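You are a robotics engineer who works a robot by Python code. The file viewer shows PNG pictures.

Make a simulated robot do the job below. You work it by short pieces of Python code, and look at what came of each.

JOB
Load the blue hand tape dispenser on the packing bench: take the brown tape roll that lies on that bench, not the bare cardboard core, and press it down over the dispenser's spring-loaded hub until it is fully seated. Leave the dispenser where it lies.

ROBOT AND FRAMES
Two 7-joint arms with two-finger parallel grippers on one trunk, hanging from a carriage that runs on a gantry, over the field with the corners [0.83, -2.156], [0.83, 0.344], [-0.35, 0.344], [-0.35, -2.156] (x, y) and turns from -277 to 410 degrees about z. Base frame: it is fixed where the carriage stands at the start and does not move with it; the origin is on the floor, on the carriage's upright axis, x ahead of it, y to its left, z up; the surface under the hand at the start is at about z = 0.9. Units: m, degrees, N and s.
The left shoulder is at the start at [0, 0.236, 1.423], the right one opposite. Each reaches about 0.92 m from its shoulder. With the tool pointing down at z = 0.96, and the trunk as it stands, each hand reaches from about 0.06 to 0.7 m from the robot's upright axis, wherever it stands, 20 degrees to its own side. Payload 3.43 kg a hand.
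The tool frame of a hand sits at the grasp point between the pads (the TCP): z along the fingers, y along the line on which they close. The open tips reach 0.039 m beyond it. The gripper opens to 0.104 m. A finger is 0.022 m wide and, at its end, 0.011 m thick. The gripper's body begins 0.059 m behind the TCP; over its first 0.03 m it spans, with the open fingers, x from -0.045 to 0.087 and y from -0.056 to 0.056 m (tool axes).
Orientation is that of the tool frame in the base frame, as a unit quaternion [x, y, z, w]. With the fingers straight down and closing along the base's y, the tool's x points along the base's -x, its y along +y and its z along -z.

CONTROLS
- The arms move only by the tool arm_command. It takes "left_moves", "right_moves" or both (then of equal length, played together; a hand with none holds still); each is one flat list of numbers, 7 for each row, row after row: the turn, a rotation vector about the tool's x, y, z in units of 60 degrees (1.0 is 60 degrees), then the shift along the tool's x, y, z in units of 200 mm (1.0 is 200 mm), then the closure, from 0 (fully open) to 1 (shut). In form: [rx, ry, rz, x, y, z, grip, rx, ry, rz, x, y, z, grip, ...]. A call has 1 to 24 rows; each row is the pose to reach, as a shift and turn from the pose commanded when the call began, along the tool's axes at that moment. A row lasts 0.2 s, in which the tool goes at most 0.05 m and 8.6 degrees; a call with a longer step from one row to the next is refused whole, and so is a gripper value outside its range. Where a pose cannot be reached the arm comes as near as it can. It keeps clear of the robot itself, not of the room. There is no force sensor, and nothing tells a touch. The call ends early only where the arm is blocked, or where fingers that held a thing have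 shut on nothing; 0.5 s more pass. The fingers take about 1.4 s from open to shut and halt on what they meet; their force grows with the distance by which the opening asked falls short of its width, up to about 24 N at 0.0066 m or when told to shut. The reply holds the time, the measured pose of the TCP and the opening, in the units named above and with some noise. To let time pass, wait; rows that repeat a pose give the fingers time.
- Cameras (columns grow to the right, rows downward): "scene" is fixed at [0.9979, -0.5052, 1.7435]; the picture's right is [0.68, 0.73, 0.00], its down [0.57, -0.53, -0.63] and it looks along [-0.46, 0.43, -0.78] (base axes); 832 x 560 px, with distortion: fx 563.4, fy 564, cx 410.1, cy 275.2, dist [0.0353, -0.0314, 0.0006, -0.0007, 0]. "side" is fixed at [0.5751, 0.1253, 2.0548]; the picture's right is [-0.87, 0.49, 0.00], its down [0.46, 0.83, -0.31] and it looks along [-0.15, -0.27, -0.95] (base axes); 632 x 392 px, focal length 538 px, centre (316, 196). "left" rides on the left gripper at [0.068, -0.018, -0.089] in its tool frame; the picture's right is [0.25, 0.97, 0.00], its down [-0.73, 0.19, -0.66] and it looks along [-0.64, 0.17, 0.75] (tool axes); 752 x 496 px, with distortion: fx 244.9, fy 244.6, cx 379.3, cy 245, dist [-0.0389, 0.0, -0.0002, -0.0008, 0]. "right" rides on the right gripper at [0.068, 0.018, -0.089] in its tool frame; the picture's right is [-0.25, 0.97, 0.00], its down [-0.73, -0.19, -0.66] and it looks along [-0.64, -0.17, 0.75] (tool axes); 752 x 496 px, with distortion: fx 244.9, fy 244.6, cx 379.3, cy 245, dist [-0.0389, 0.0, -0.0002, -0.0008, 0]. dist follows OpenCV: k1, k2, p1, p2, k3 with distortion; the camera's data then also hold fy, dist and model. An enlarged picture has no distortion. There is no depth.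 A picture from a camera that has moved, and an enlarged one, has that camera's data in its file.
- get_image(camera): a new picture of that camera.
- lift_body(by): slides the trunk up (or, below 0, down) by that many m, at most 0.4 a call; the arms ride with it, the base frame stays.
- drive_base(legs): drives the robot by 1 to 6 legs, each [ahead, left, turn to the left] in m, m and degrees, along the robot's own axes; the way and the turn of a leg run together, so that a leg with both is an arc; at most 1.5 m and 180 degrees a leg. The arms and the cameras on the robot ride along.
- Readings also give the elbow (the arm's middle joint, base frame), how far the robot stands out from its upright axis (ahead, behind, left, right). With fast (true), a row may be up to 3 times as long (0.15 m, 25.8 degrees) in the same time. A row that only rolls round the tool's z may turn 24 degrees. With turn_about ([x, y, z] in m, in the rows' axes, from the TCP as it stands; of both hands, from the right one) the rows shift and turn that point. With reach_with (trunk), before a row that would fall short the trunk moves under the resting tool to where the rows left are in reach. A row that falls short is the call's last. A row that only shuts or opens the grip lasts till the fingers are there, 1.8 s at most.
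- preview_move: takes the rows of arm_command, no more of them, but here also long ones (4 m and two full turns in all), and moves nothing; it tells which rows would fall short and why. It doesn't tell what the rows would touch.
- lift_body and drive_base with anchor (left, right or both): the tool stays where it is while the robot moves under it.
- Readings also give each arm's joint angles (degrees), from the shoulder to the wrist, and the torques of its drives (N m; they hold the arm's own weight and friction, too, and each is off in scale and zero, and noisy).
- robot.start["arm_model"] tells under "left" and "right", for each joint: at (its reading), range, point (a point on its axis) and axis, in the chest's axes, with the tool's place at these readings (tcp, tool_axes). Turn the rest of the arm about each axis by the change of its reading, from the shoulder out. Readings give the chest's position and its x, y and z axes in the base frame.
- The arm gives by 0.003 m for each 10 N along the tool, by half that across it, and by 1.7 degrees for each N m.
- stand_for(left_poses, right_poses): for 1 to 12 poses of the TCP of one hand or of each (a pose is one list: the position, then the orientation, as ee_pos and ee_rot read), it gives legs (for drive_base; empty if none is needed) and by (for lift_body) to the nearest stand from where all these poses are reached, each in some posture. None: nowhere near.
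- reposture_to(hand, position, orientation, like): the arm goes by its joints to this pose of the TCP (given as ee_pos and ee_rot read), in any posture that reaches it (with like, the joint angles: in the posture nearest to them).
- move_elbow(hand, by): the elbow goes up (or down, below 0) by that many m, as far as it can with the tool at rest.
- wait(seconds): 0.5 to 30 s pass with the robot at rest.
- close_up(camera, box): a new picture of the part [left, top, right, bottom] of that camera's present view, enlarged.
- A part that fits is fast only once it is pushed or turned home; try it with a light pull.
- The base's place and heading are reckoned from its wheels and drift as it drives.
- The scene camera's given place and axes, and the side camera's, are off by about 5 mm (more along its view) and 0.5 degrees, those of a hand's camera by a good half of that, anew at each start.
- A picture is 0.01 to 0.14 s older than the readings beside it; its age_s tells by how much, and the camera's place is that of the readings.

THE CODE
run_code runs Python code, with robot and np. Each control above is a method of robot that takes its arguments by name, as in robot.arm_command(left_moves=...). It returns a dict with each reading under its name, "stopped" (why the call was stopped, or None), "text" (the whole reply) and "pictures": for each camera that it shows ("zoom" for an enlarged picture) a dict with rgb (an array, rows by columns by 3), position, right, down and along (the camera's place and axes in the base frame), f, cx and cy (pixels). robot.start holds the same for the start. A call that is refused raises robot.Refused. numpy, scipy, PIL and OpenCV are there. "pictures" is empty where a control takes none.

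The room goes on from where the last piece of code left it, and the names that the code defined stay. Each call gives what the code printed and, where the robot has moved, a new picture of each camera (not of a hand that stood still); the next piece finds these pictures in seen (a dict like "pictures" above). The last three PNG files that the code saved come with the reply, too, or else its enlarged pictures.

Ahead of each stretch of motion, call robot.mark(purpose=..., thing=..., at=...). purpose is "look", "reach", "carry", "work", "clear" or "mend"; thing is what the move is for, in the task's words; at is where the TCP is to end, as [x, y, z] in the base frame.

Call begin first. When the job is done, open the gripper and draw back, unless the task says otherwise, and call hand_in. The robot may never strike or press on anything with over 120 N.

Request:
begin()

```text
The code runs in /workdir/runs/start0.
time: 0.0
left_ee_pos: [0.5916, 0.484, 1.1808]
left_ee_rot: [0.0, 1.0, 0.0, 0.0]
left_grip_width: 0.1038
left_joint angles: [22.8, 56.2, -3.5, 63.1, 113.0, 156.0, 90.3]
left_joint torques: [-2.41, 24.11, 16.18, 8.06, -0.47, 0.22, 0.07]
left_elbow: [0.2637, 0.3447, 1.2661]
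right_ee_pos: [0.467, -0.4207, 1.1361]
right_ee_rot: [-0.001, 1.0, 0.0, 0.001]
right_grip_width: 0.1042
right_joint angles: [21.4, -1.5, 59.1, 60.4, 105.8, 163.9, 84.4]
right_joint torques: [0.13, 16.03, 16.66, 9.63, 0.16, 0.12, 0.04]
right_elbow: [0.1402, -0.2913, 1.2044]
trunk travel left (down, up): [-0.437, 0.203]
robot x, y, heading: [0.0003, 0.0019, 0.1]
stands out: [0.641, 0.097, 0.55, 0.486]
chest position: [0.0005, 0.0002, 1.4235]
chest axes: [[1.0, 0.0, 0.0], [0.0, 1.0, 0.0], [0.0, 0.0, 1.0]]
at 0 s; pictures: scene, right, left, side
```

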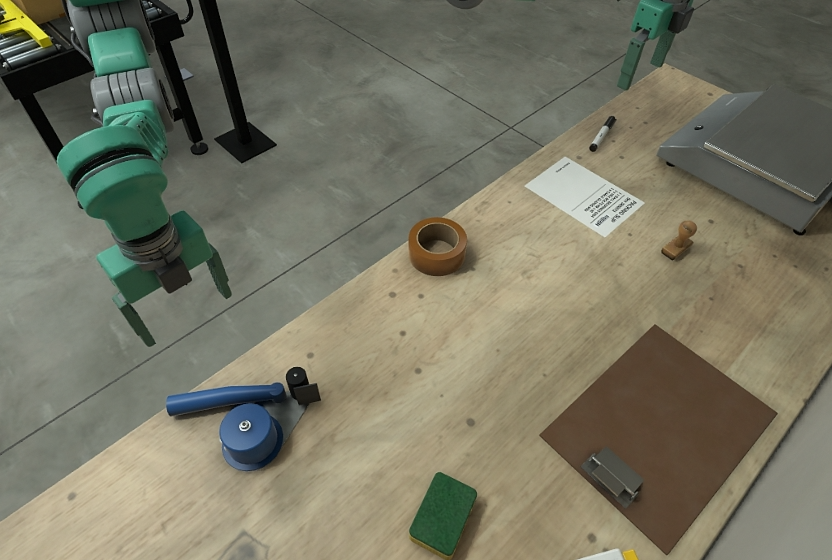

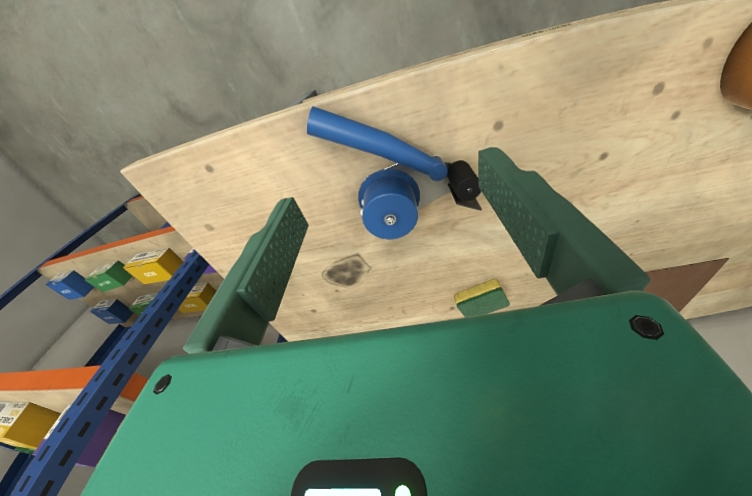

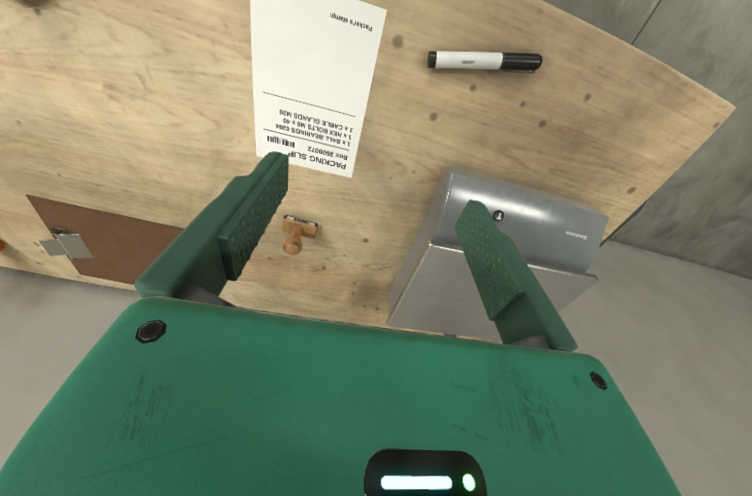

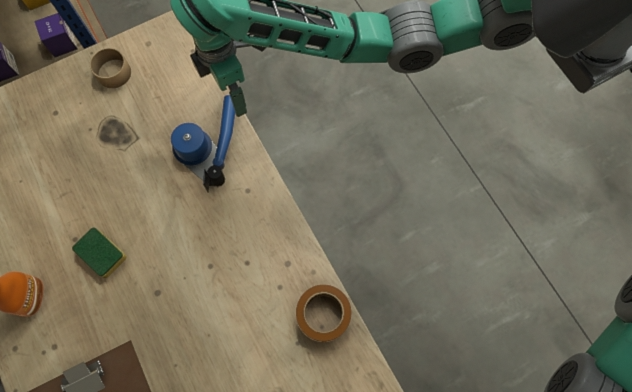

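```python
import json
from PIL import Image
s=robot.start
print({k:(v if k not in('pictures',) else None) for k,v in s.items()})
for c,p in s['pictures'].items():
    print(c,{k:v for k,v in p.items() if k!='rgb'})
Z={}
for n,c,b in [('sd','scene',[150,340,340,490]),('sr','scene',[385,200,495,290]),('rd','right',[290,90,500,250])]:
    r=robot.close_up(camera=c,box=b)
    Z[n]=r['pictures']['zoom']
    print(n,{k:v for k,v in Z[n].items() if k!='rgb'},Z[n]['rgb'].shape)
    Image.fromarray(Z[n]['rgb']).save(n+'.png')
```

```text
{'stopped': None, 'text': 'time: 0.0\nleft_ee_pos: [0.5916, 0.484, 1.1808]\nleft_ee_rot: [0.0, 1.0, 0.0, 0.0]\nleft_grip_width: 0.1038\nleft_joint angles: [22.8, 56.2, -3.5, 63.1, 113.0, 156.0, 90.3]\nleft_joint torques: [-2.41, 24.11, 16.18, 8.06, -0.47, 0.22, 0.07]\nleft_elbow: [0.2637, 0.3447, 1.2661]\nright_ee_pos: [0.467, -0.4207, 1.1361]\nright_ee_rot: [-0.001, 1.0, 0.0, 0.001]\nright_grip_width: 0.1042\nright_joint angles: [21.4, -1.5, 59.1, 60.4, 105.8, 163.9, 84.4]\nright_joint torques: [0.13, 16.03, 16.66, 9.63, 0.16, 0.12, 0.04]\nright_elbow: [0.1402, -0.2913, 1.2044]\ntrunk travel left (down, up): [-0.437, 0.203]\nrobot x, y, heading: [0.0003, 0.0019, 0.1]\nstands out: [0.641, 0.097, 0.55, 0.486]\nchest position: [0.0005, 0.0002, 1.4235]\nchest axes: [[1.0, 0.0, 0.0], [0.0, 1.0, 0.0], [0.0, 0.0, 1.0]]', 'time': 0.0, 'left_ee_pos': [0.5916, 0.484, 1.1808], 'left_ee_rot': [0.0, 1.0, 0.0, 0.0], 'left_grip_width': 0.1038, 'left_joint angles': [22.8, 56.2, -3.5, 63.1, 113.0, 156.0, 90.3], 'left_joint torques': [-2.41, 24.11, 16.18, 8.06, -0.47, 0.22, 0.07], 'left_elbow': [0.2637, 0.3447, 1.2661], 'right_ee_pos': [0.467, -0.4207, 1.1361], 'right_ee_rot': [-0.001, 1.0, 0.0, 0.001], 'right_grip_width': 0.1042, 'right_joint angles': [21.4, -1.5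, 59.1, 60.4, 105.8, 163.9, 84.4], 'right_joint torques': [0.13, 16.03, 16.66, 9.63, 0.16, 0.12, 0.04], 'right_elbow': [0.1402, -0.2913, 1.2044], 'trunk travel left (down, up)': [-0.437, 0.203], 'robot x, y, heading': [0.0003, 0.0019, 0.1], 'stands out': [0.641, 0.097, 0.55, 0.486], 'chest position': [0.0005, 0.0002, 1.4235], 'chest axes': [[1.0, 0.0, 0.0], [0.0, 1.0, 0.0], [0.0, 0.0, 1.0]], 'pictures': None, 'arm_model': {'left': {'at': [22.76, 56.16, -3.49, 63.11, 113.04, 155.98, 90.29], 'range': [[-107.0, 107.0], [-66.0, 124.0], [-26.0, 95.0], [2.0, 147.0], [-164.0, 164.0], [-164.0, 164.0], [-172.0, 172.0]], 'point': [[0.0, 0.2359, 0.1028], [0.0, 0.2359, 0.0], [0.1238, 0.2879, -0.09], [0.2634, 0.3464, -0.1583], [0.3785, 0.3947, -0.1396], [0.5912, 0.4839, -0.0283], [0.5912, 0.4839, -0.0983]], 'axis': [[0.0, 0.0, 1.0], [0.3868, -0.9222, 0.0], [0.3868, -0.9222, 0.0], [0.3868, -0.9222, 0.0], [-0.8304, -0.3483, -0.4348], [-0.866, 0.0043, 0.5001], [-0.0001, 0.0, 1.0]], 'slides': [False, False, False, False, False, False, False], 'tcp': [0.5912, 0.4839, -0.2428], 'tool_axes': [[-1.0, 0.0, -0.0001], [0.0, 1.0, 0.0], [0.0001, 0.0, -1.0]]}, 'right': {'at': [21.43, -1.46, 59.11, 60.4, 105.83, 163.87, 84.4], 'range': [[-107.0, 107.0], [-66.0, 124.0], [-26.0, 95.0], [2.0, 147.0], [-164.0, 164.0], [-164.0, 164.0], [-172.0, 172.0]], 'point': [[0.0, -0.2359, 0.1028], [0.0, -0.2359, 0.0], [-0.0038, -0.2344, -0.1616], [0.142, -0.2917, -0.2165], [0.2574, -0.337, -0.1929], [0.4678, -0.4195, -0.0725], [0.4678, -0.4195, -0.1425]], 'axis': [[0.0, 0.0, -1.0], [-0.3653, -0.9309, 0.0], [-0.3653, -0.9309, 0.0], [-0.3653, -0.9309, 0.0], [0.8215, -0.3224, 0.4703], [0.8619, -0.0846, -0.5], [0.0002, 0.0, -1.0]], 'slides': [False, False, False, False, False, False, False], 'tcp': [0.4679, -0.4195, -0.2869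], 'tool_axes': [[-1.0, 0.0, -0.0002], [0.0, 1.0, 0.0], [0.0002, 0.0, -1.0]]}}}
scene {'position': array([ 0.9979, -0.5052,  1.7435]), 'right': array([0.6839, 0.7295, 0.    ]), 'down': array([ 0.5676, -0.5321, -0.6282]), 'along': array([-0.4583,  0.4297, -0.778 ]), 'f': 563.4, 'cx': 410.1, 'cy': 275.2, 'fy': 564.0, 'dist': array([ 0.0353, -0.0314,  0.0006, -0.0007,  0.    ]), 'model': 'radial', 'age_s': 0.032}
right {'position': array([ 0.3989, -0.4028,  1.2259]), 'right': array([ 2.535e-01,  9.673e-01, -4.000e-04]), 'down': array([ 0.7296, -0.1909,  0.6568]), 'along': array([ 0.6352, -0.1668, -0.7541]), 'f': 244.9, 'cx': 379.3, 'cy': 245.0, 'fy': 244.6, 'dist': array([-0.0389,  0.    , -0.0002, -0.0008,  0.    ]), 'model': 'radial', 'age_s': 0.031}
left {'position': array([0.5235, 0.4663, 1.2692]), 'right': array([-0.2535,  0.9674, -0.002 ]), 'down': array([0.7283, 0.1922, 0.6578]), 'along': array([ 0.6367,  0.1652, -0.7532]), 'f': 244.9, 'cx': 379.3, 'cy': 245.0, 'fy': 244.6, 'dist': array([-0.0389,  0.    , -0.0002, -0.0008,  0.    ]), 'model': 'radial', 'age_s': 0.043}
side {'position': array([0.5751, 0.1253, 2.0548]), 'right': array([-0.8733,  0.4871,  0.    ]), 'down': array([ 0.4636,  0.8312, -0.3069]), 'along': array([-0.1495, -0.268 , -0.9518]), 'f': 538.5, 'cx': 316.0, 'cy': 196.0, 'age_s': 0.042}
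sd {'position': array([ 0.9979, -0.5052,  1.7435]), 'right': array([0.6839, 0.7295, 0.    ]), 'down': array([ 0.5676, -0.5321, -0.6282]), 'along': array([-0.4583,  0.4297, -0.778 ]), 'f': 2127.6, 'cx': 1034.9, 'cy': -242.4, 'age_s': 0.032} (563, 832, 3)
sr {'position': array([ 0.9979, -0.5052,  1.7435]), 'right': array([0.6839, 0.7295, 0.    ]), 'down': array([ 0.5676, -0.5321, -0.6282]), 'along': array([-0.4583,  0.4297, -0.778 ]), 'f': 3529.4, 'cx': 228.6, 'cy': 470.3, 'age_s': 0.032} (563, 832, 3)
rd {'position': array([ 0.3989, -0.4028,  1.2259]), 'right': array([ 2.535e-01,  9.673e-01, -4.000e-04]), 'down': array([ 0.7296, -0.1909,  0.6568]), 'along': array([ 0.6352, -0.1668, -0.7541]), 'f': 739.6, 'cx': 326.0, 'cy': 481.5, 'age_s': 0.031} (497, 752, 3)
at 0 s; pictures: sd.png, sr.png, rd.png
```

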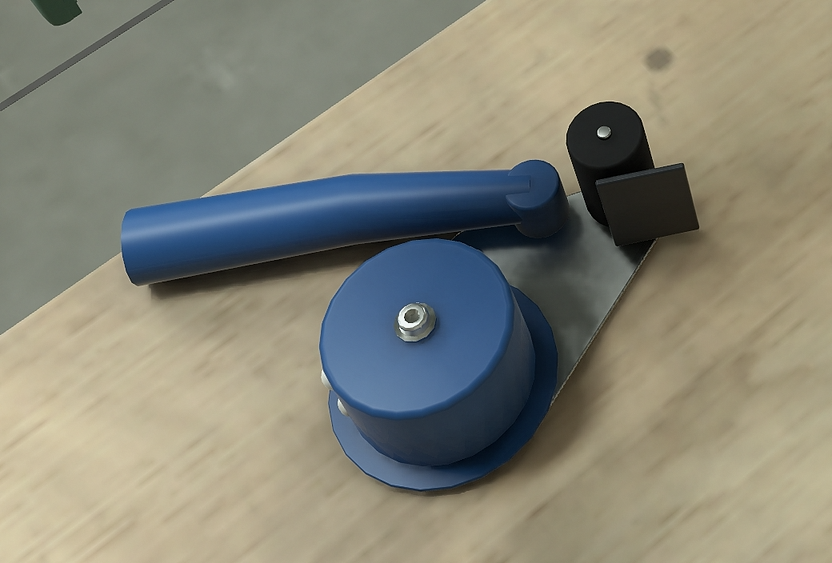

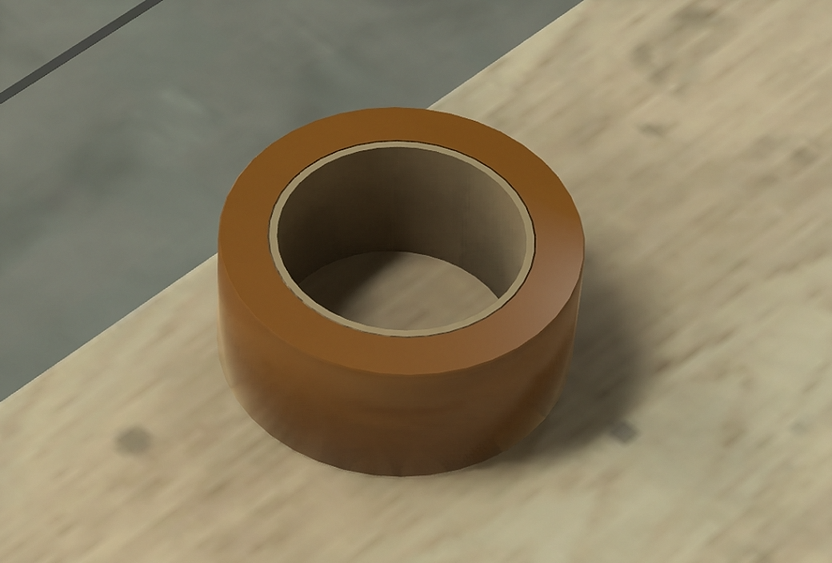

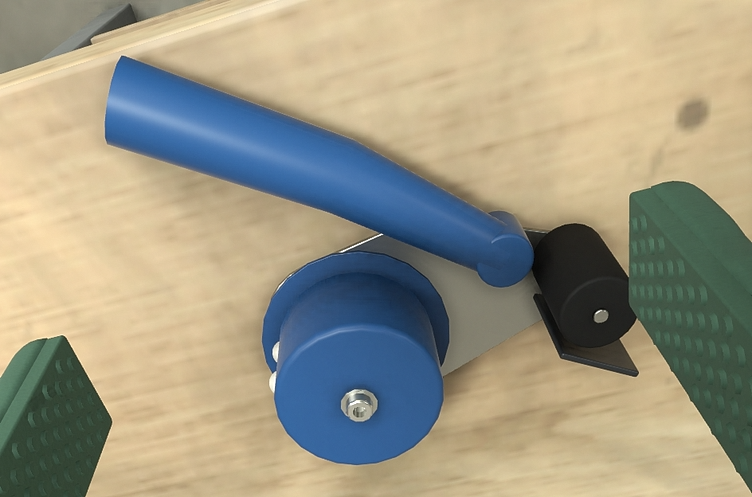

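```python
for n,c,b in [('td','side',[140,90,270,200]),('tr','side',[275,275,375,350]),('sh','scene',[190,385,320,480])]:
    r=robot.close_up(camera=c,box=b)
    Z[n]=r['pictures']['zoom']
    print(n,{k:v for k,v in Z[n].items() if k!='rgb'},Z[n]['rgb'].shape)
    Image.fromarray(Z[n]['rgb']).save(n+'.png')
```

```text
td {'position': array([0.5751, 0.1253, 2.0548]), 'right': array([-0.8733,  0.4871,  0.    ]), 'down': array([ 0.4636,  0.8312, -0.3069]), 'along': array([-0.1495, -0.268 , -0.9518]), 'f': 1919.0, 'cx': 711.6, 'cy': 377.7, 'age_s': 0.042} (392, 632, 3)
tr {'position': array([0.5751, 0.1253, 2.0548]), 'right': array([-0.8733,  0.4871,  0.    ]), 'down': array([ 0.4636,  0.8312, -0.3069]), 'along': array([-0.1495, -0.268 , -0.9518]), 'f': 2814.6, 'cx': 269.0, 'cy': -412.9, 'age_s': 0.042} (392, 632, 3)
sh {'position': array([ 0.9979, -0.5052,  1.7435]), 'right': array([0.6839, 0.7295, 0.    ]), 'down': array([ 0.5676, -0.5321, -0.6282]), 'along': array([-0.4583,  0.4297, -0.778 ]), 'f': 3357.1, 'cx': 1334.2, 'cy': -649.1, 'age_s': 0.032} (563, 832, 3)
at 0 s; pictures: td.png, tr.png, sh.png
```

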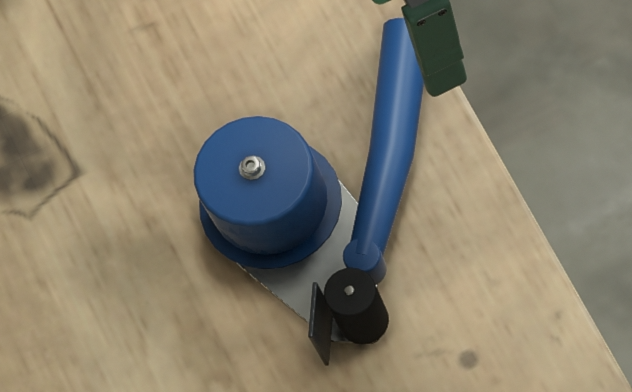

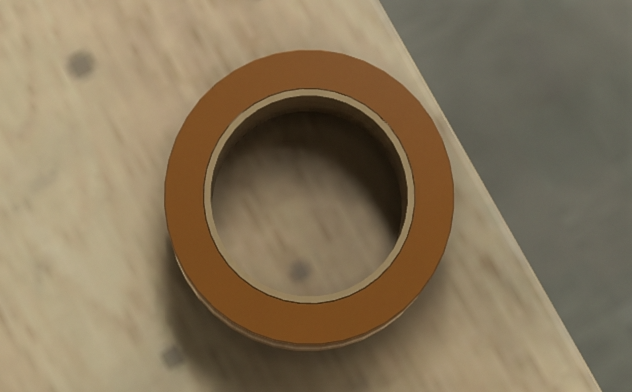

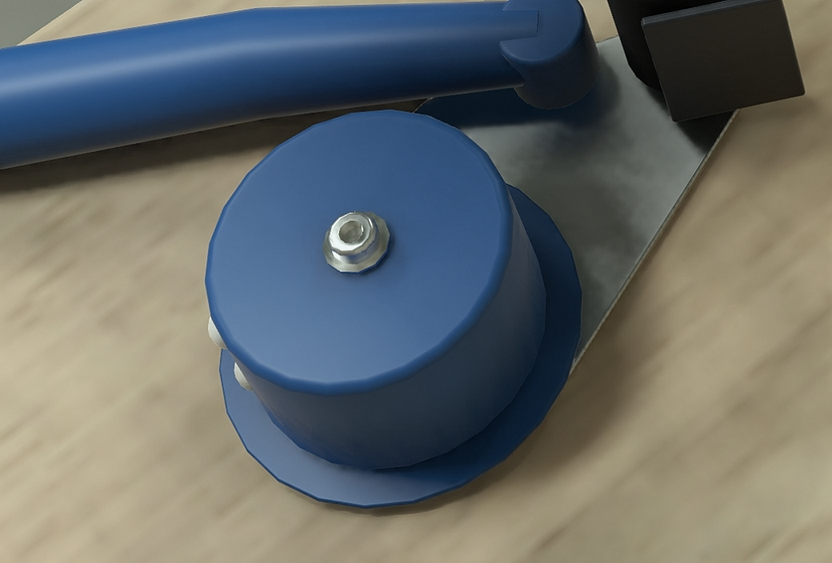

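```python
import cv2
from scipy.optimize import least_squares
from scipy.spatial.transform import Rotation as Rot
def axes(p): return np.array([p['right'],p['down'],p['along']],float)
def ray(p,u,v):
    if 'dist' in p and p['dist'] is not None:
        K=np.array([[p['f'],0,p['cx']],[0,p['fy'],p['cy']],[0,0,1]])
        xy=cv2.undistortPoints(np.array([[[u,v]]],float),K,np.array(p['dist']))[0,0]
    else: xy=[(u-p['cx'])/p['f'],(v-p['cy'])/p['f']]
    d=np.array([xy[0],xy[1],1])@axes(p)
    return np.array(p['position'],float),d/np.linalg.norm(d)
def proj(p,X):
    X=np.atleast_2d(X); q=(X-p['position'])@np.linalg.inv(axes(p))
    if 'dist' in p and p['dist'] is not None:
        K=np.array([[p['f'],0,p['cx']],[0,p['fy'],p['cy']],[0,0,1]])
        return cv2.projectPoints(q,np.zeros(3),np.zeros(3),K,np.array(p['dist']))[0][:,0]
    return q[:,:2]/q[:,2:]*p['f']+[p['cx'],p['cy']]
def onz(p,u,v,z):
    o,d=ray(p,u,v); return o+d*(z-o[2])/d[2]
def tri(obs):
    A=np.zeros((3,3));b=np.zeros(3);R=[]
    for p,u,v in obs:
        o,d=ray(p,u,v);M=np.eye(3)-np.outer(d,d);A+=M;b+=M@o;R.append((o,M))
    X=np.linalg.solve(A,b)
    return X,[round(float(np.linalg.norm(M@(X-o)))*1000,1) for o,M in R]
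np.set_printoptions(precision=4,suppress=True)
print('screw',tri([(Z['sh'],351,231),(Z['td'],250.5,164.5),(Z['rd'],359,411)]))
print('screw s+r',tri([(Z['sh'],351,231),(Z['rd'],359,411)]))
print('screw s+t',tri([(Z['sh'],351,231),(Z['td'],250.5,164.5)]))
print('roller',tri([(Z['sd'],603.5,131.5),(Z['td'],349,290),(Z['rd'],601,317)]))
print('knot',tri([(Z['sd'],658,59),(Z['td'],468,359),(Z['rd'],692,114)]))
print('roll top',tri([(Z['sr'],402,237),(Z['tr'],309,196)]))
print('knot',tri([(Z['sr'],132,440),(Z['tr'],81,64)]))
print('knot',tri([(Z['sr'],624,432),(Z['tr'],174,356)]))
for z in (0.94,0.95,0.96):
    print(z,np.linalg.norm(onz(Z['tr'],164.5,197,z)-onz(Z['tr'],454,197,z)),np.linalg.norm(onz(Z['tr'],211,197,z)-onz(Z['tr'],408,197,z)),np.linalg.norm(onz(Z['sr'],218,240,z)-onz(Z['sr'],585,240,z)),np.linalg.norm(onz(Z['sr'],277,238,z)-onz(Z['sr'],527,240,z)))
```

```text
screw (array([ 0.5821, -0.4393,  0.9691]), [4.1, 3.4, 3.6])
screw s+r (array([ 0.5797, -0.4391,  0.9692]), [3.2, 3.2])
screw s+t (array([ 0.5833, -0.4406,  0.9718]), [3.1, 3.1])
roller (array([ 0.5648, -0.3374,  0.9655]), [3.7, 3.7, 3.2])
knot (array([ 0.5186, -0.2848,  0.9065]), [3.9, 4.4, 3.0])
roll top (array([0.505 , 0.0348, 0.9525]), [4.2, 4.2])
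knot (array([ 0.538 , -0.0692,  0.9651]), [31.3, 31.3])
knot (array([0.5793, 0.0594, 0.9048]), [3.8, 3.8])
0.94 0.11259897930185472 0.0766217579359771 0.11335858223707164 0.07721706351227933
0.95 0.1115889418126023 0.0759344439968312 0.11194777225278954 0.07625605463222591
0.96 0.1105789043233499 0.07524713005768545 0.11053696226850743 0.07529504575217273
at 0 s; pictures: none, as the robot has not moved
```

```python
for n,c,b in [('sf','scene',[95,235,255,355]),('rfL','right',[170,180,330,360]),('rfR','right',[460,135,660,305])]:
    r=robot.close_up(camera=c,box=b)
    Z[n]=r['pictures']['zoom']
    print(n,{k:v for k,v in Z[n].items() if k!='rgb'},Z[n]['rgb'].shape, r.get('right_ee_pos'),r.get('right_ee_rot'))
    Image.fromarray(Z[n]['rgb']).save(n+'.png')
```

```text
sf {'position': array([ 0.9979, -0.5052,  1.7435]), 'right': array([0.6839, 0.7295, 0.    ]), 'down': array([ 0.5676, -0.5321, -0.6282]), 'along': array([-0.4583,  0.4297, -0.778 ]), 'f': 2656.6, 'cx': 1516.4, 'cy': 188.8, 'age_s': 0.032} (563, 832, 3) None None
rfL {'position': array([ 0.3989, -0.4028,  1.2259]), 'right': array([ 0.2535,  0.9673, -0.0004]), 'down': array([ 0.7296, -0.1909,  0.6568]), 'along': array([ 0.6352, -0.1668, -0.7541]), 'f': 651.2, 'cx': 730.7, 'cy': 178.3, 'age_s': 0.031} (497, 752, 3) None None
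rfR {'position': array([ 0.3989, -0.4028,  1.2259]), 'right': array([ 0.2535,  0.9673, -0.0004]), 'down': array([ 0.7296, -0.1909,  0.6568]), 'along': array([ 0.6352, -0.1668, -0.7541]), 'f': 666.8, 'cx': -145.9, 'cy': 322.2, 'age_s': 0.031} (497, 752, 3) None None
at 0 s; pictures: sf.png, rfL.png, rfR.png
```

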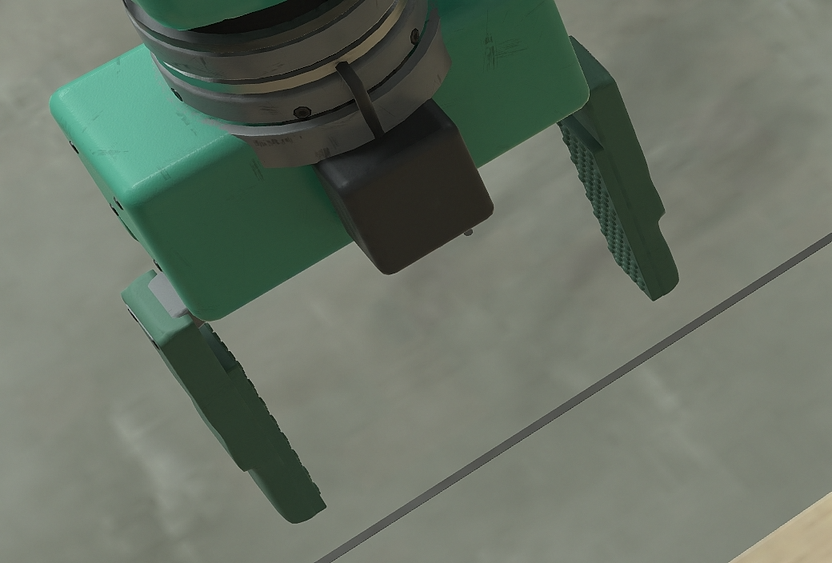

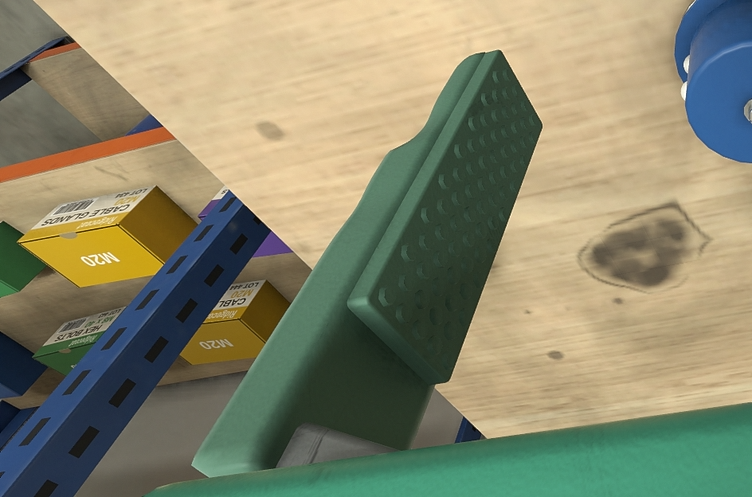

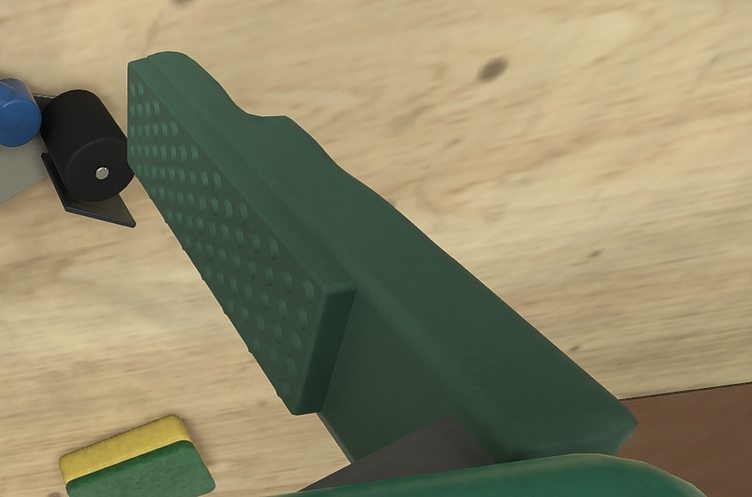

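```python
P0=s['pictures']
def topview(p,z,x0,x1,y0,y1,res=0.001):
    xs=np.arange(x0,x1,res);ys=np.arange(y0,y1,res)
    X,Y=np.meshgrid(xs,ys,indexing='ij')
    uv=proj(p,np.c_[X.ravel(),Y.ravel(),np.full(X.size,z)]).reshape(*X.shape,2).astype(np.float32)
    return cv2.remap(p['rgb'],uv[...,0],uv[...,1],cv2.INTER_CUBIC)
for c in ('scene','side','right'):
    Image.fromarray(topview(P0[c],0.903,0.4,1.0,-0.8,0.2)).save('top_'+c+'.png')
Rt=Rot.from_quat(s['right_ee_rot']).as_matrix();pt=np.array(s['right_ee_pos'])
for sy,n in((-1,'rfL'),(1,'rfR')):
    for sx in (1,-1):
        for z in (0.039,-0.02):
            X=pt+Rt@np.array([sx*0.011,sy*0.052,z])
            print(n,sx,z,proj(Z[n],X),proj(Z['sf'],X),proj(Z['td'],X))
```

```text
rfL 1 0.039 [[492.7168  46.165 ]] [[312.1746 471.2642]] [[381.3964 -77.2843]]
rfL 1 -0.02 [[386.9539 237.8185]] [[235.1259 352.1251]] [[ 363.6535 -135.7212]]
rfL -1 0.039 [[536.5531 123.4946]] [[349.124  518.7963]] [[346.4714 -60.6236]]
rfL -1 -0.02 [[460.7078 321.92  ]] [[273.367  401.0337]] [[ 326.7677 -118.3422]]
rfR 1 0.039 [[102.0435  63.9356]] [[627.1509 273.7464]] [[464.6372  66.8602]]
rfR 1 -0.02 [[234.4905 235.5224]] [[573.5178 149.7373]] [[451.0498  14.8518]]
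rfR -1 0.039 [[104.1064 164.9836]] [[666.0083 316.1237]] [[429.0563  84.4144]]
rfR -1 -0.02 [[218.4904 358.3297]] [[614.0198 193.0307]] [[413.4307  33.2158]]
at 0 s; pictures: top_scene.png, top_side.png, top_right.png
```

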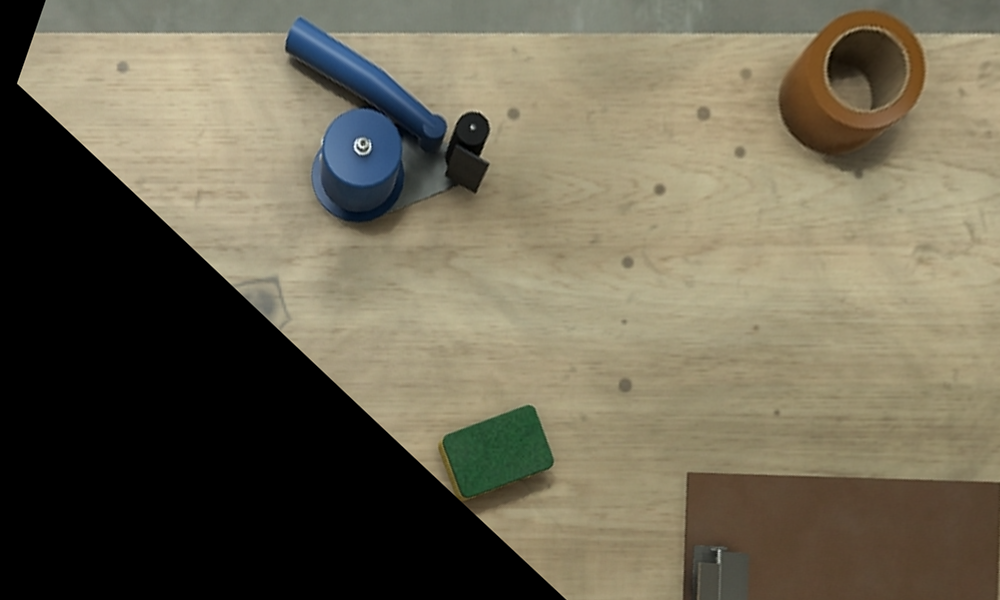

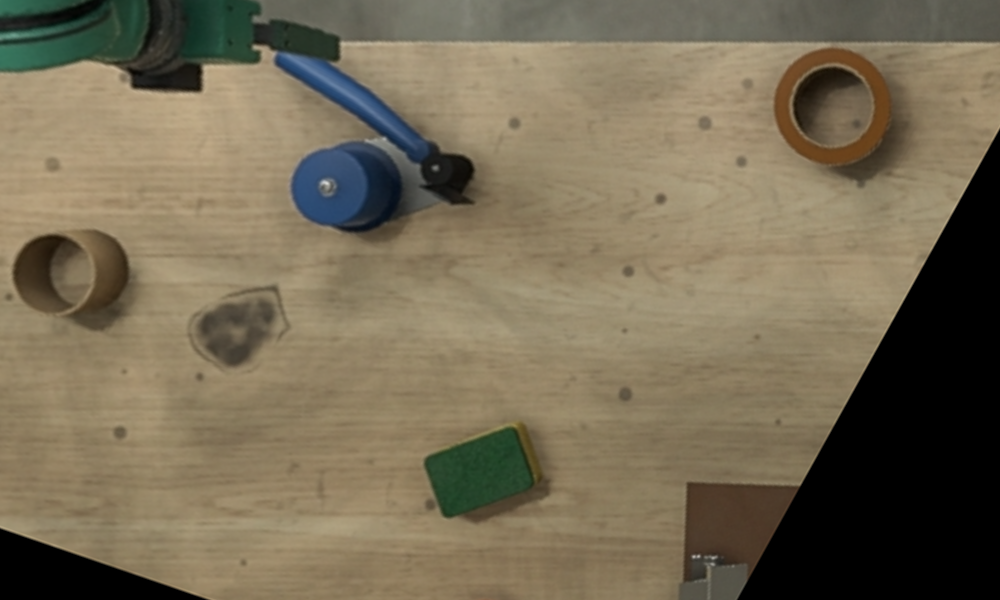

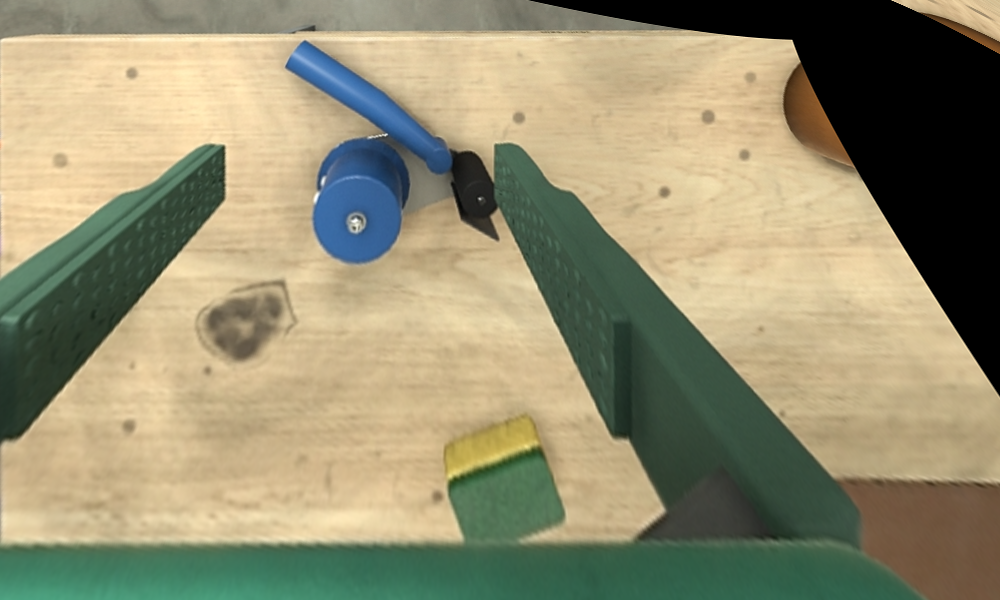

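```python
def knot(p,x,y,z=0.903,w=0.014):
    for it in range(3):
        res=0.00025
        im=topview(p,z,x-w,x+w,y-w,y+w,res).astype(np.float32)[...,0]
        im=cv2.GaussianBlur(im,(0,0),3)
        n=im.shape[0];m=im.shape[1];I,J=np.mgrid[:n,:m];rr=np.hypot(I-n/2,J-m/2)
        bg=np.median(im[(rr>n*0.38)&(rr<n*0.5)]);mn=im[rr<n*0.3].min()
        W=np.clip((bg-im)/(bg-mn)-0.45,0,0.3)*(rr<n*0.38)
        x=x-w+(W*I).sum()/W.sum()*res;y=y-w+(W*J).sum()/W.sum()*res
    return proj(p,[x,y,z])[0],(x,y)
K={'a':dict(scene=(123,67),right=(132,73)),'b':dict(scene=(514,113),side=(514,123),right=(519,118)),
'c':dict(scene=(704,113),side=(705,123),right=(708,117)),'d':dict(scene=(746,73),side=(747,83),right=(750,77)),
'e':dict(scene=(740,152),side=(741,161),right=(744,155)),'f':dict(scene=(659,189),side=(660,199),right=(664,192)),
'g':dict(scene=(628,262),side=(628,271)),'h':dict(scene=(625,385),side=(625,394)),
'i':dict(side=(52,164),right=(60,160)),'j':dict(side=(120,432),right=(128,426)),'k':dict(side=(200,377),right=(207,370)),'l':dict(scene=(777,413),side=(778,422))}
OBS=[] # (cam, picture, name, u, v, sigma)
PTS={}
for k,d in K.items():
    for c,(j,i) in d.items():
        uv,xy=knot(P0[c],0.4+i/1000,-0.8+j/1000,w=0.014 if k not in 'kl' else 0.009)
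        OBS.append((c,P0[c],k,uv[0],uv[1],0.25));PTS[k]=np.array([xy[0],xy[1],0.903])
PLANE=set(K)
PTS['screw']=np.array([0.5821,-0.4393,0.9691]);PTS['roller']=np.array([0.5648,-0.3374,0.9655]);PTS['roll']=np.array([0.505,0.0348,0.9525])
OBS+=[('scene',Z['sh'],'screw',351,231,1.5),('side',Z['td'],'screw',250.5,164.5,1),('right',Z['rd'],'screw',359,411,1),
('scene',Z['sd'],'roller',603.5,131.5,1.5),('side',Z['td'],'roller',349,290,1),('right',Z['rd'],'roller',601,317,1),
('scene',Z['sr'],'roll',402,236,2),('side',Z['tr'],'roll',309,196,1.5)]
def corr(p,c):
    q=dict(p);A=axes(p)
    U,_,Vt=np.linalg.svd(A);A=U@Vt
    q['position']=np.array(p['position'])+c[:3]@A
    A2=Rot.from_rotvec(c[3:]).as_matrix()@A
    q['right'],q['down'],q['along']=A2
    return q
FING=[('right','rfL',1,-1,0,499,50),('right','rfL',-1,-1,0,543,125),('right','rfL',1,-1,1,366,303),('right','rfL',-1,-1,1,450,381),
('right','rfR',1,1,0,128,63),('right','rfR',-1,1,0,128,161),('right','rfR',1,1,1,328,292),('right','rfR',-1,1,1,294,415),
('scene','sf',-1,-1,0,326,507),('scene','sf',-1,1,0,654,301)]
CN=['scene','side','right']
def BA(verbose=True):
    names=list(PTS)
    def unpack(x):
        C={c:x[6*i:6*i+6] for i,c in enumerate(CN)}
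        return C,x[18],x[19:23],{n:x[23+3*i:26+3*i] for i,n in enumerate(names)}
    def f(x):
        C,zt,g,P=unpack(x);r=[]
        for c,p,n,u,v,sg in OBS: r+=list((proj(corr(p,C[c]),P[n])[0]-[u,v])/sg)
        for c,n,sx,sy,b,u,v in FING:
            X=pt+Rt@np.array([sx*g[0],sy*g[1],g[3] if b else g[2]])
            r+=list((proj(corr(Z[n],C[c]),X)[0]-[u,v])/(2 if c=='right' else 4))
        for n in PLANE: r.append((P[n][2]-zt)/0.0001)
        for c in CN:
            k=0.6 if c=='right' else 1
            r+=list(C[c][:3]/(k*np.array([0.004,0.004,0.007])))+list(C[c][3:]/(k*np.radians(0.4)))
        r+=[(g[0]-0.011)/0.0007,(g[1]-0.0525)/0.0007,(g[2]-0.0385)/0.0007]
        return np.array(r)
    x0=np.r_[np.zeros(18),0.903,0.011,0.052,0.039,-0.03,np.concatenate([PTS[n] for n in names])]
    o=least_squares(f,x0,x_scale=0.001)
    C,zt,g,P=unpack(o.x)
    sd=np.sqrt(np.diag(np.linalg.inv(o.jac.T@o.jac)));_,szt,_,SP=unpack(sd)
    if verbose:
        print('cost',2*o.cost,len(o.fun)-len(x0),'max',np.abs(o.fun).max())
        for c in CN: print(c,C[c][:3]*1000,np.degrees(C[c][3:]))
        print('table',zt,szt,'g',g)
        for n in ('screw','roller','roll'): print(n,P[n],SP[n])
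    return C,zt,g,P
C,ZT,G,PP=BA()
```

```text
cost 20.12121242573038 59 max 1.4118295848958269
scene [-1.8049  2.0627  1.3534] [ 0.0533 -0.3851  0.2031]
side [-1.0216  1.0095  0.2029] [-0.0891 -0.2627  0.2559]
right [-3.0149 -0.1701  1.1601] [ 0.0753  0.1052 -0.0772]
table 0.9000931496531955 0.0015797785135938276 g [ 0.0106  0.0532  0.0384 -0.0314]
screw [ 0.5828 -0.4399  0.9645] [0.0008 0.0005 0.0014]
roller [ 0.5656 -0.3373  0.9604] [0.0008 0.0006 0.0014]
roll [0.5032 0.0385 0.9456] [0.0012 0.0023 0.0019]
at 0 s; pictures: none, as the robot has not moved
```

```python
from scipy.ndimage import map_coordinates,gaussian_filter
def circ(c,r,ang,n=(0,0,1)):
    n=np.array(n,float);n/=np.linalg.norm(n);e1=np.cross([0,1,0],n);e1/=np.linalg.norm(e1);e2=np.cross(n,e1)
    a=np.radians(np.atleast_1d(ang))[:,None]
    return np.array(c)+r*(np.cos(a)*e1+np.sin(a)*e2)
def edges(p,c,r,ang,w=6,n=(0,0,1),thr=2.5):
    im=gaussian_filter(p['rgb'].astype(float),(0.8,0.8,0))
    uv=proj(p,circ(c,r,ang,n));t=proj(p,circ(c,r,np.array(ang)+0.5,n))-uv
    t/=np.linalg.norm(t,axis=1)[:,None];N=np.c_[t[:,1],-t[:,0]]
    ss=np.arange(-w,w+0.01,0.25);out=[]
    for a,b,tt in zip(uv,N,t):
        if not(w<a[0]<im.shape[1]-w and w<a[1]<im.shape[0]-w):continue
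        pr=0
        for k in(-2,-1,0,1,2):
            q=a+ss[:,None]*b+k*tt
            pr=pr+np.stack([map_coordinates(im[...,ch],[q[:,1],q[:,0]],order=1) for ch in range(3)],1)/5
        g=gaussian_filter(np.linalg.norm(np.gradient(pr,axis=0),axis=1)*4,2);i=g.argmax()
        if 1<i<len(ss)-2 and g[i]>thr: out.append(a+ss[i]*b)
    return np.array(out)
def fitz(p,uv,z):
    X=np.array([onz(p,u,v,z) for u,v in uv])[:,:2]
    A=np.c_[2*X,np.ones(len(X))];so=np.linalg.lstsq(A,(X**2).sum(1),rcond=None)[0]
    o=least_squares(lambda x:np.linalg.norm(X-x[:2],axis=1)-x[2],[so[0],so[1],np.sqrt(so[2]+so[0]**2+so[1]**2)],loss='soft_l1',f_scale=0.0002,x_scale=0.001)
    return o.x,round(float(np.std(o.fun))*1000,2)
def draw(p,circles,name,pts=()):
    im=p['rgb'].copy()
    for cc in circles:
        for u,v in proj(p,circ(cc[0],cc[1],np.arange(0,360,4),*cc[2:])): cv2.circle(im,(int(round(u*16)),int(round(v*16))),14,(255,0,0),-1,cv2.LINE_AA,4)
    for u,v in pts: cv2.circle(im,(int(round(u*16)),int(round(v*16))),14,(0,255,0),-1,cv2.LINE_AA,4)
    Image.fromarray(im).save(name)
cam={'s':'scene','t':'side','r':'right'}
Q={n:corr(Z[n],C[cam[n[0]]]) for n in Z}
A=np.arange(0,360,4)
for n in('sr','tr'):
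    for r0,w in((0.056,7),(0.0382,3)):
        e=edges(Q[n],PP['roll'],r0,A,w)
        for z in (0.945,0.948): print(n,r0,z,fitz(Q[n],e,z))
# bottom of roll in scene
e=edges(Q['sr'],[0.5032,0.0385,0.898],0.056,np.arange(-110,20,3),12)
for z in (0.897,0.9): print('bottom',z,fitz(Q['sr'],e,z))
draw(Q['sr'],[(PP['roll'],0.056),(PP['roll'],0.038),([0.5032,0.0385,0.8976],0.056),([0.5032,0.0385,0.8976],0.038)],'a.png')
h=PP['screw'][:2]
for n in('sh','rd'): draw(Q[n],[([*h,0.958],0.036),([*h,0.906],0.036),([*h,0.906],0.046)],n+'_o.png')
print('stud up',tri([(Q['sh'],216,332),(Q['rd'],274,383)]),'stud low',tri([(Q['sh'],243,375),(Q['rd'],277,352)]))
```

```text
sr 0.056 0.945 (array([0.5027, 0.0386, 0.0556]), 0.26)
sr 0.056 0.948 (array([0.5046, 0.0365, 0.0554]), 0.26)
sr 0.0382 0.945 (array([0.5027, 0.0387, 0.0381]), 0.06)
sr 0.0382 0.948 (array([0.5046, 0.0366, 0.038 ]), 0.06)
tr 0.056 0.945 (array([0.5035, 0.0385, 0.0567]), 0.47)
tr 0.056 0.948 (array([0.5037, 0.0387, 0.0565]), 0.47)
tr 0.0382 0.945 (array([0.5029, 0.0378, 0.0382]), 0.05)
tr 0.0382 0.948 (array([0.5031, 0.0381, 0.0381]), 0.05)
bottom 0.897 (array([0.5025, 0.039 , 0.0561]), 0.11)
bottom 0.9 (array([0.5042, 0.037 , 0.0559]), 0.11)
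stud up (array([ 0.5723, -0.4766,  0.9446]), [0.3, 0.3]) stud low (array([ 0.5724, -0.4766,  0.9178]), [0.3, 0.3])
at 0 s; pictures: a.png, sh_o.png, rd_o.png
```

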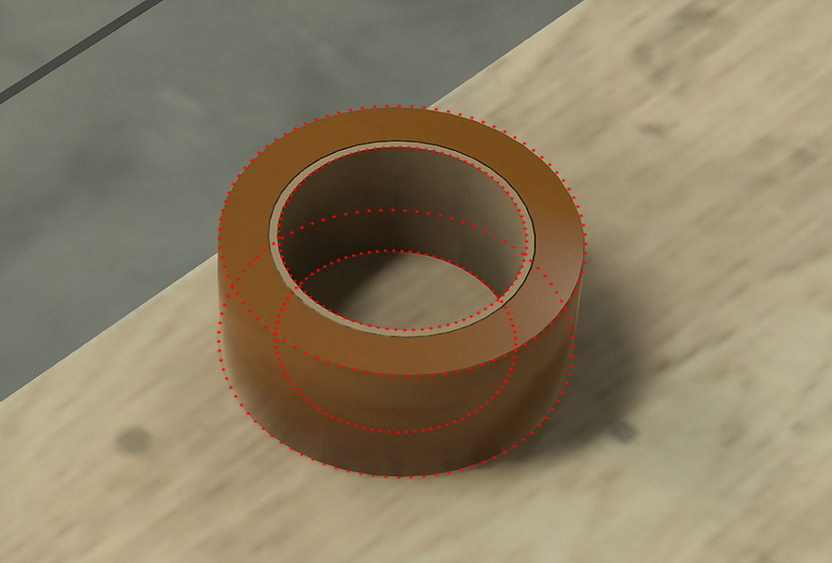

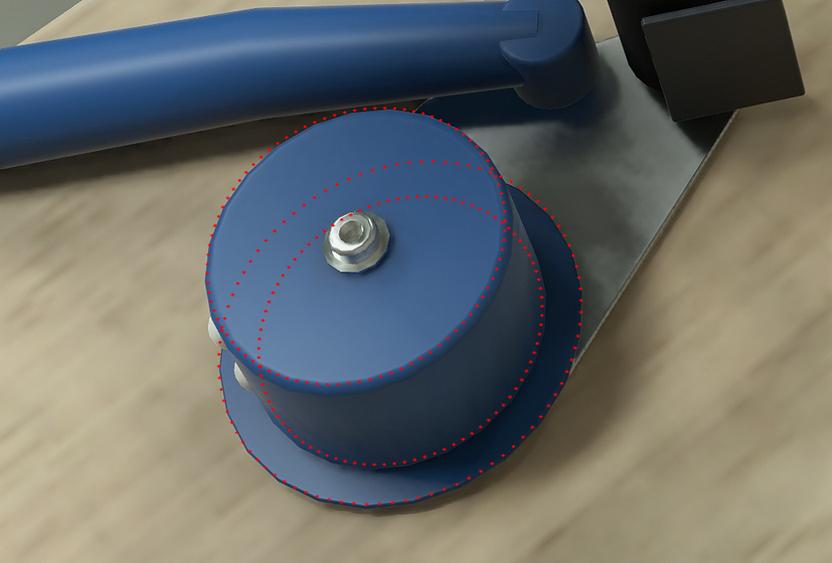

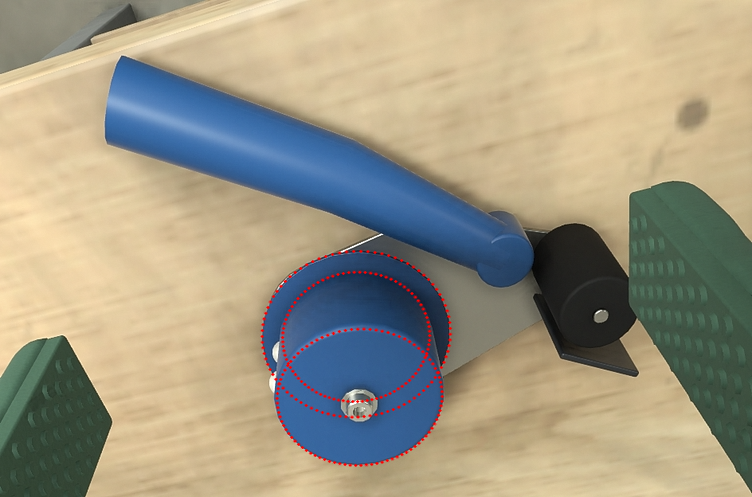

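```python
R0=Rot.from_quat([0,1,0,0])
cmd=dict(p=np.array([0.4675,-0.4200,1.1364]),R=R0,g=0.0)
def rows(poses):
    out=[]
    for p,R,g in poses:
        out+=list((cmd['R'].inv()*R).as_rotvec(degrees=True)/60)+list(cmd['R'].inv().apply(np.array(p)-cmd['p'])/0.2)+[float(np.clip(g,0,1))]
    return [float(v) for v in out]
LOG=[]
def go(poses):
    r=robot.arm_command(right_moves=rows(poses))
    p,R,g=poses[-1];cmd.update(p=np.array(p,float),R=R,g=g)
    LOG.append((dict(cmd),r))
    print('stopped',r['stopped'],'t',r['time'],'cmd',cmd['p'],'meas',r['right_ee_pos'],'drot',(Rot.from_quat(r['right_ee_rot'])*R.inv()).as_rotvec(degrees=True),'w',r['right_grip_width'])
    print(' joints',r['right_joint angles'],'tq',r['right_joint torques'],'chest',r['chest position'])
    return r
def ease(t): return 0.5-0.5*np.cos(np.pi*np.clip(t,0,1))
def line(p1,R1,g1,n,p0=None,Ra=None,g0=None):
    p0=cmd['p'] if p0 is None else np.array(p0);Ra=cmd['R'] if Ra is None else Ra;g0=cmd['g'] if g0 is None else g0
    rv=(R1*Ra.inv()).as_rotvec()
    return [(p0+(np.array(p1)-p0)*ease(i/n),Rot.from_rotvec(rv*ease(i/n))*Ra,g0+(g1-g0)*i/n) for i in range(1,n+1)]
RG=Rot.from_euler('z',-16,degrees=True)*R0
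ydir=RG.apply([0,1,0])
ROLL=np.array([0.5045,0.0375,0.948]);HUB=np.array([0.583,-0.4395,0.957])
pg=ROLL-0.046*ydir
hover=np.r_[pg[:2],1.025]
path=line(hover,RG,0.55,15)
print(robot.preview_move(right_moves=rows(path))['text'])
ph=HUB-0.046*ydir
test=[(hover,RG,.55),(np.r_[pg[:2],0.968],RG,.55),(np.r_[pg[:2],1.06],RG,.55),(np.r_[ph[:2],1.06],RG,.55),(np.r_[ph[:2],0.998],RG,.55),(np.r_[HUB[:2],1.035],RG,.55),(np.r_[HUB[:2],0.98],RG,.55)]
print(robot.preview_move(right_moves=rows(test))['text'])
```

```text
every row is in reach
right hand would fall short: row 2 (row 2: joint 7 at its end (1 is at the shoulder); short by 0.02 m and 0.0 degrees; another posture of the arm reaches the last pose; with reach_with the robot looks for a place from which the rows are in reach)
at 0 s; pictures: scene, side
```

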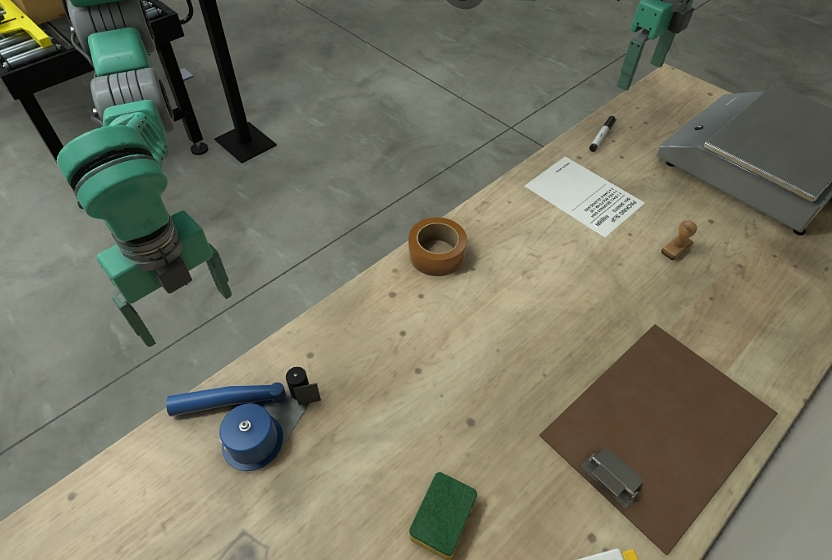

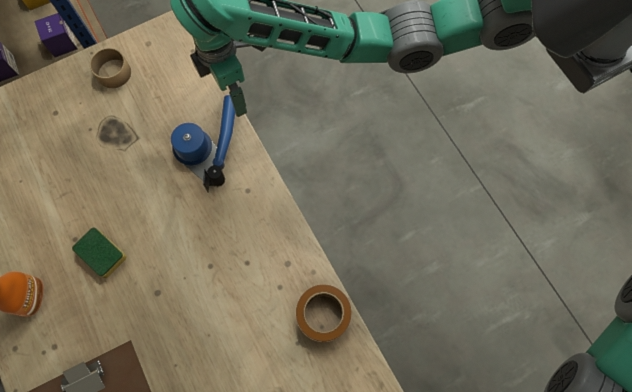

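```python
for yaw in (0,10,20):
    RP=Rot.from_euler('z',yaw,degrees=True)*R0
    pg=ROLL-0.046*RP.apply([0,1,0]);hover=np.r_[pg[:2],1.025]
    test=[(hover,RP,.55),(np.r_[pg[:2],0.965],RP,.55),(np.r_[pg[:2],1.06],RP,.55),(np.r_[ph[:2],1.06],RG,.55),(np.r_[ph[:2],0.995],RG,.55),(np.r_[HUB[:2],1.035],RG,.55),(np.r_[HUB[:2],0.975],RG,.55),(np.r_[HUB[:2],1.1],RG,.55)]
    print(yaw,robot.preview_move(right_moves=rows(test))['text'])
```

```text
0 every row is in reach
10 every row is in reach
20 every row is in reach
at 0 s; pictures: scene, side
```

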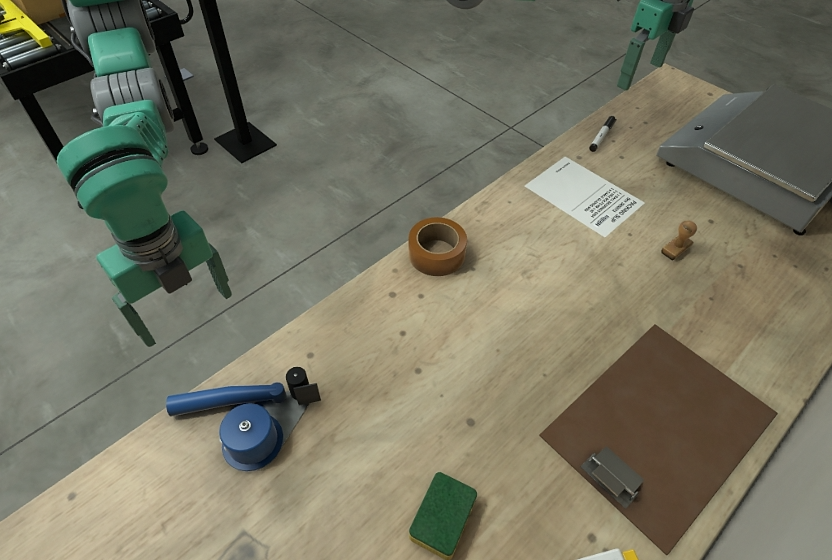

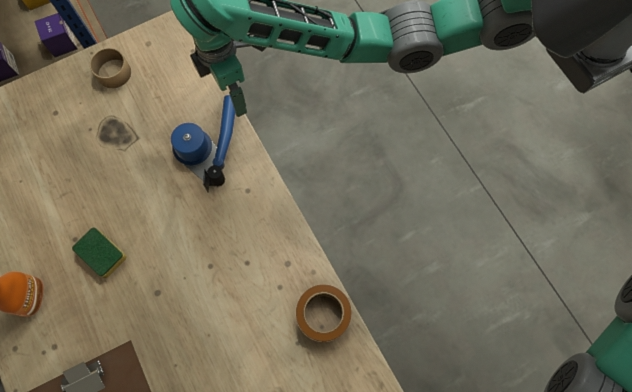

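```python
RP=Rot.from_euler('z',10,degrees=True)*R0
pg=ROLL-0.046*RP.apply([0,1,0]);hover=np.r_[pg[:2],1.02]
robot.mark(purpose='reach',thing='brown tape roll',at=[float(pg[0]),float(pg[1]),0.968])
n=15;p0=cmd['p'].copy()
path=line(hover,RP,0.55,n)
path=[(np.r_[p[:2],p0[2]+(hover[2]-p0[2])*ease(((i+1)/n)**1.4)],R,g) for i,(p,R,g) in enumerate(path)]
r=go(path)
P1=r['pictures']
print({k:v for k,v in P1['right'].items() if k!='rgb'})
```

```text
stopped None t 3.5 cmd [ 0.5125 -0.0078  1.02  ] meas [0.5121, -0.0065, 1.02] drot [ 0.    0.   -0.13] w 0.0467
 joints [-24.1, 13.0, 37.2, 52.4, 134.0, 128.4, 148.2] tq [-0.13, 18.83, 17.26, 10.87, 0.18, 0.13, -0.01] chest [0.0004, 0.0007, 1.4208]
Traceback (most recent call last):
  File "code10", line 10, in <module>
    print({k:v for k,v in P1['right'].items() if k!='rgb'})
                          ~~^^^^^^^^^
KeyError: 'right'
at 4 s; pictures: scene, right, side
```

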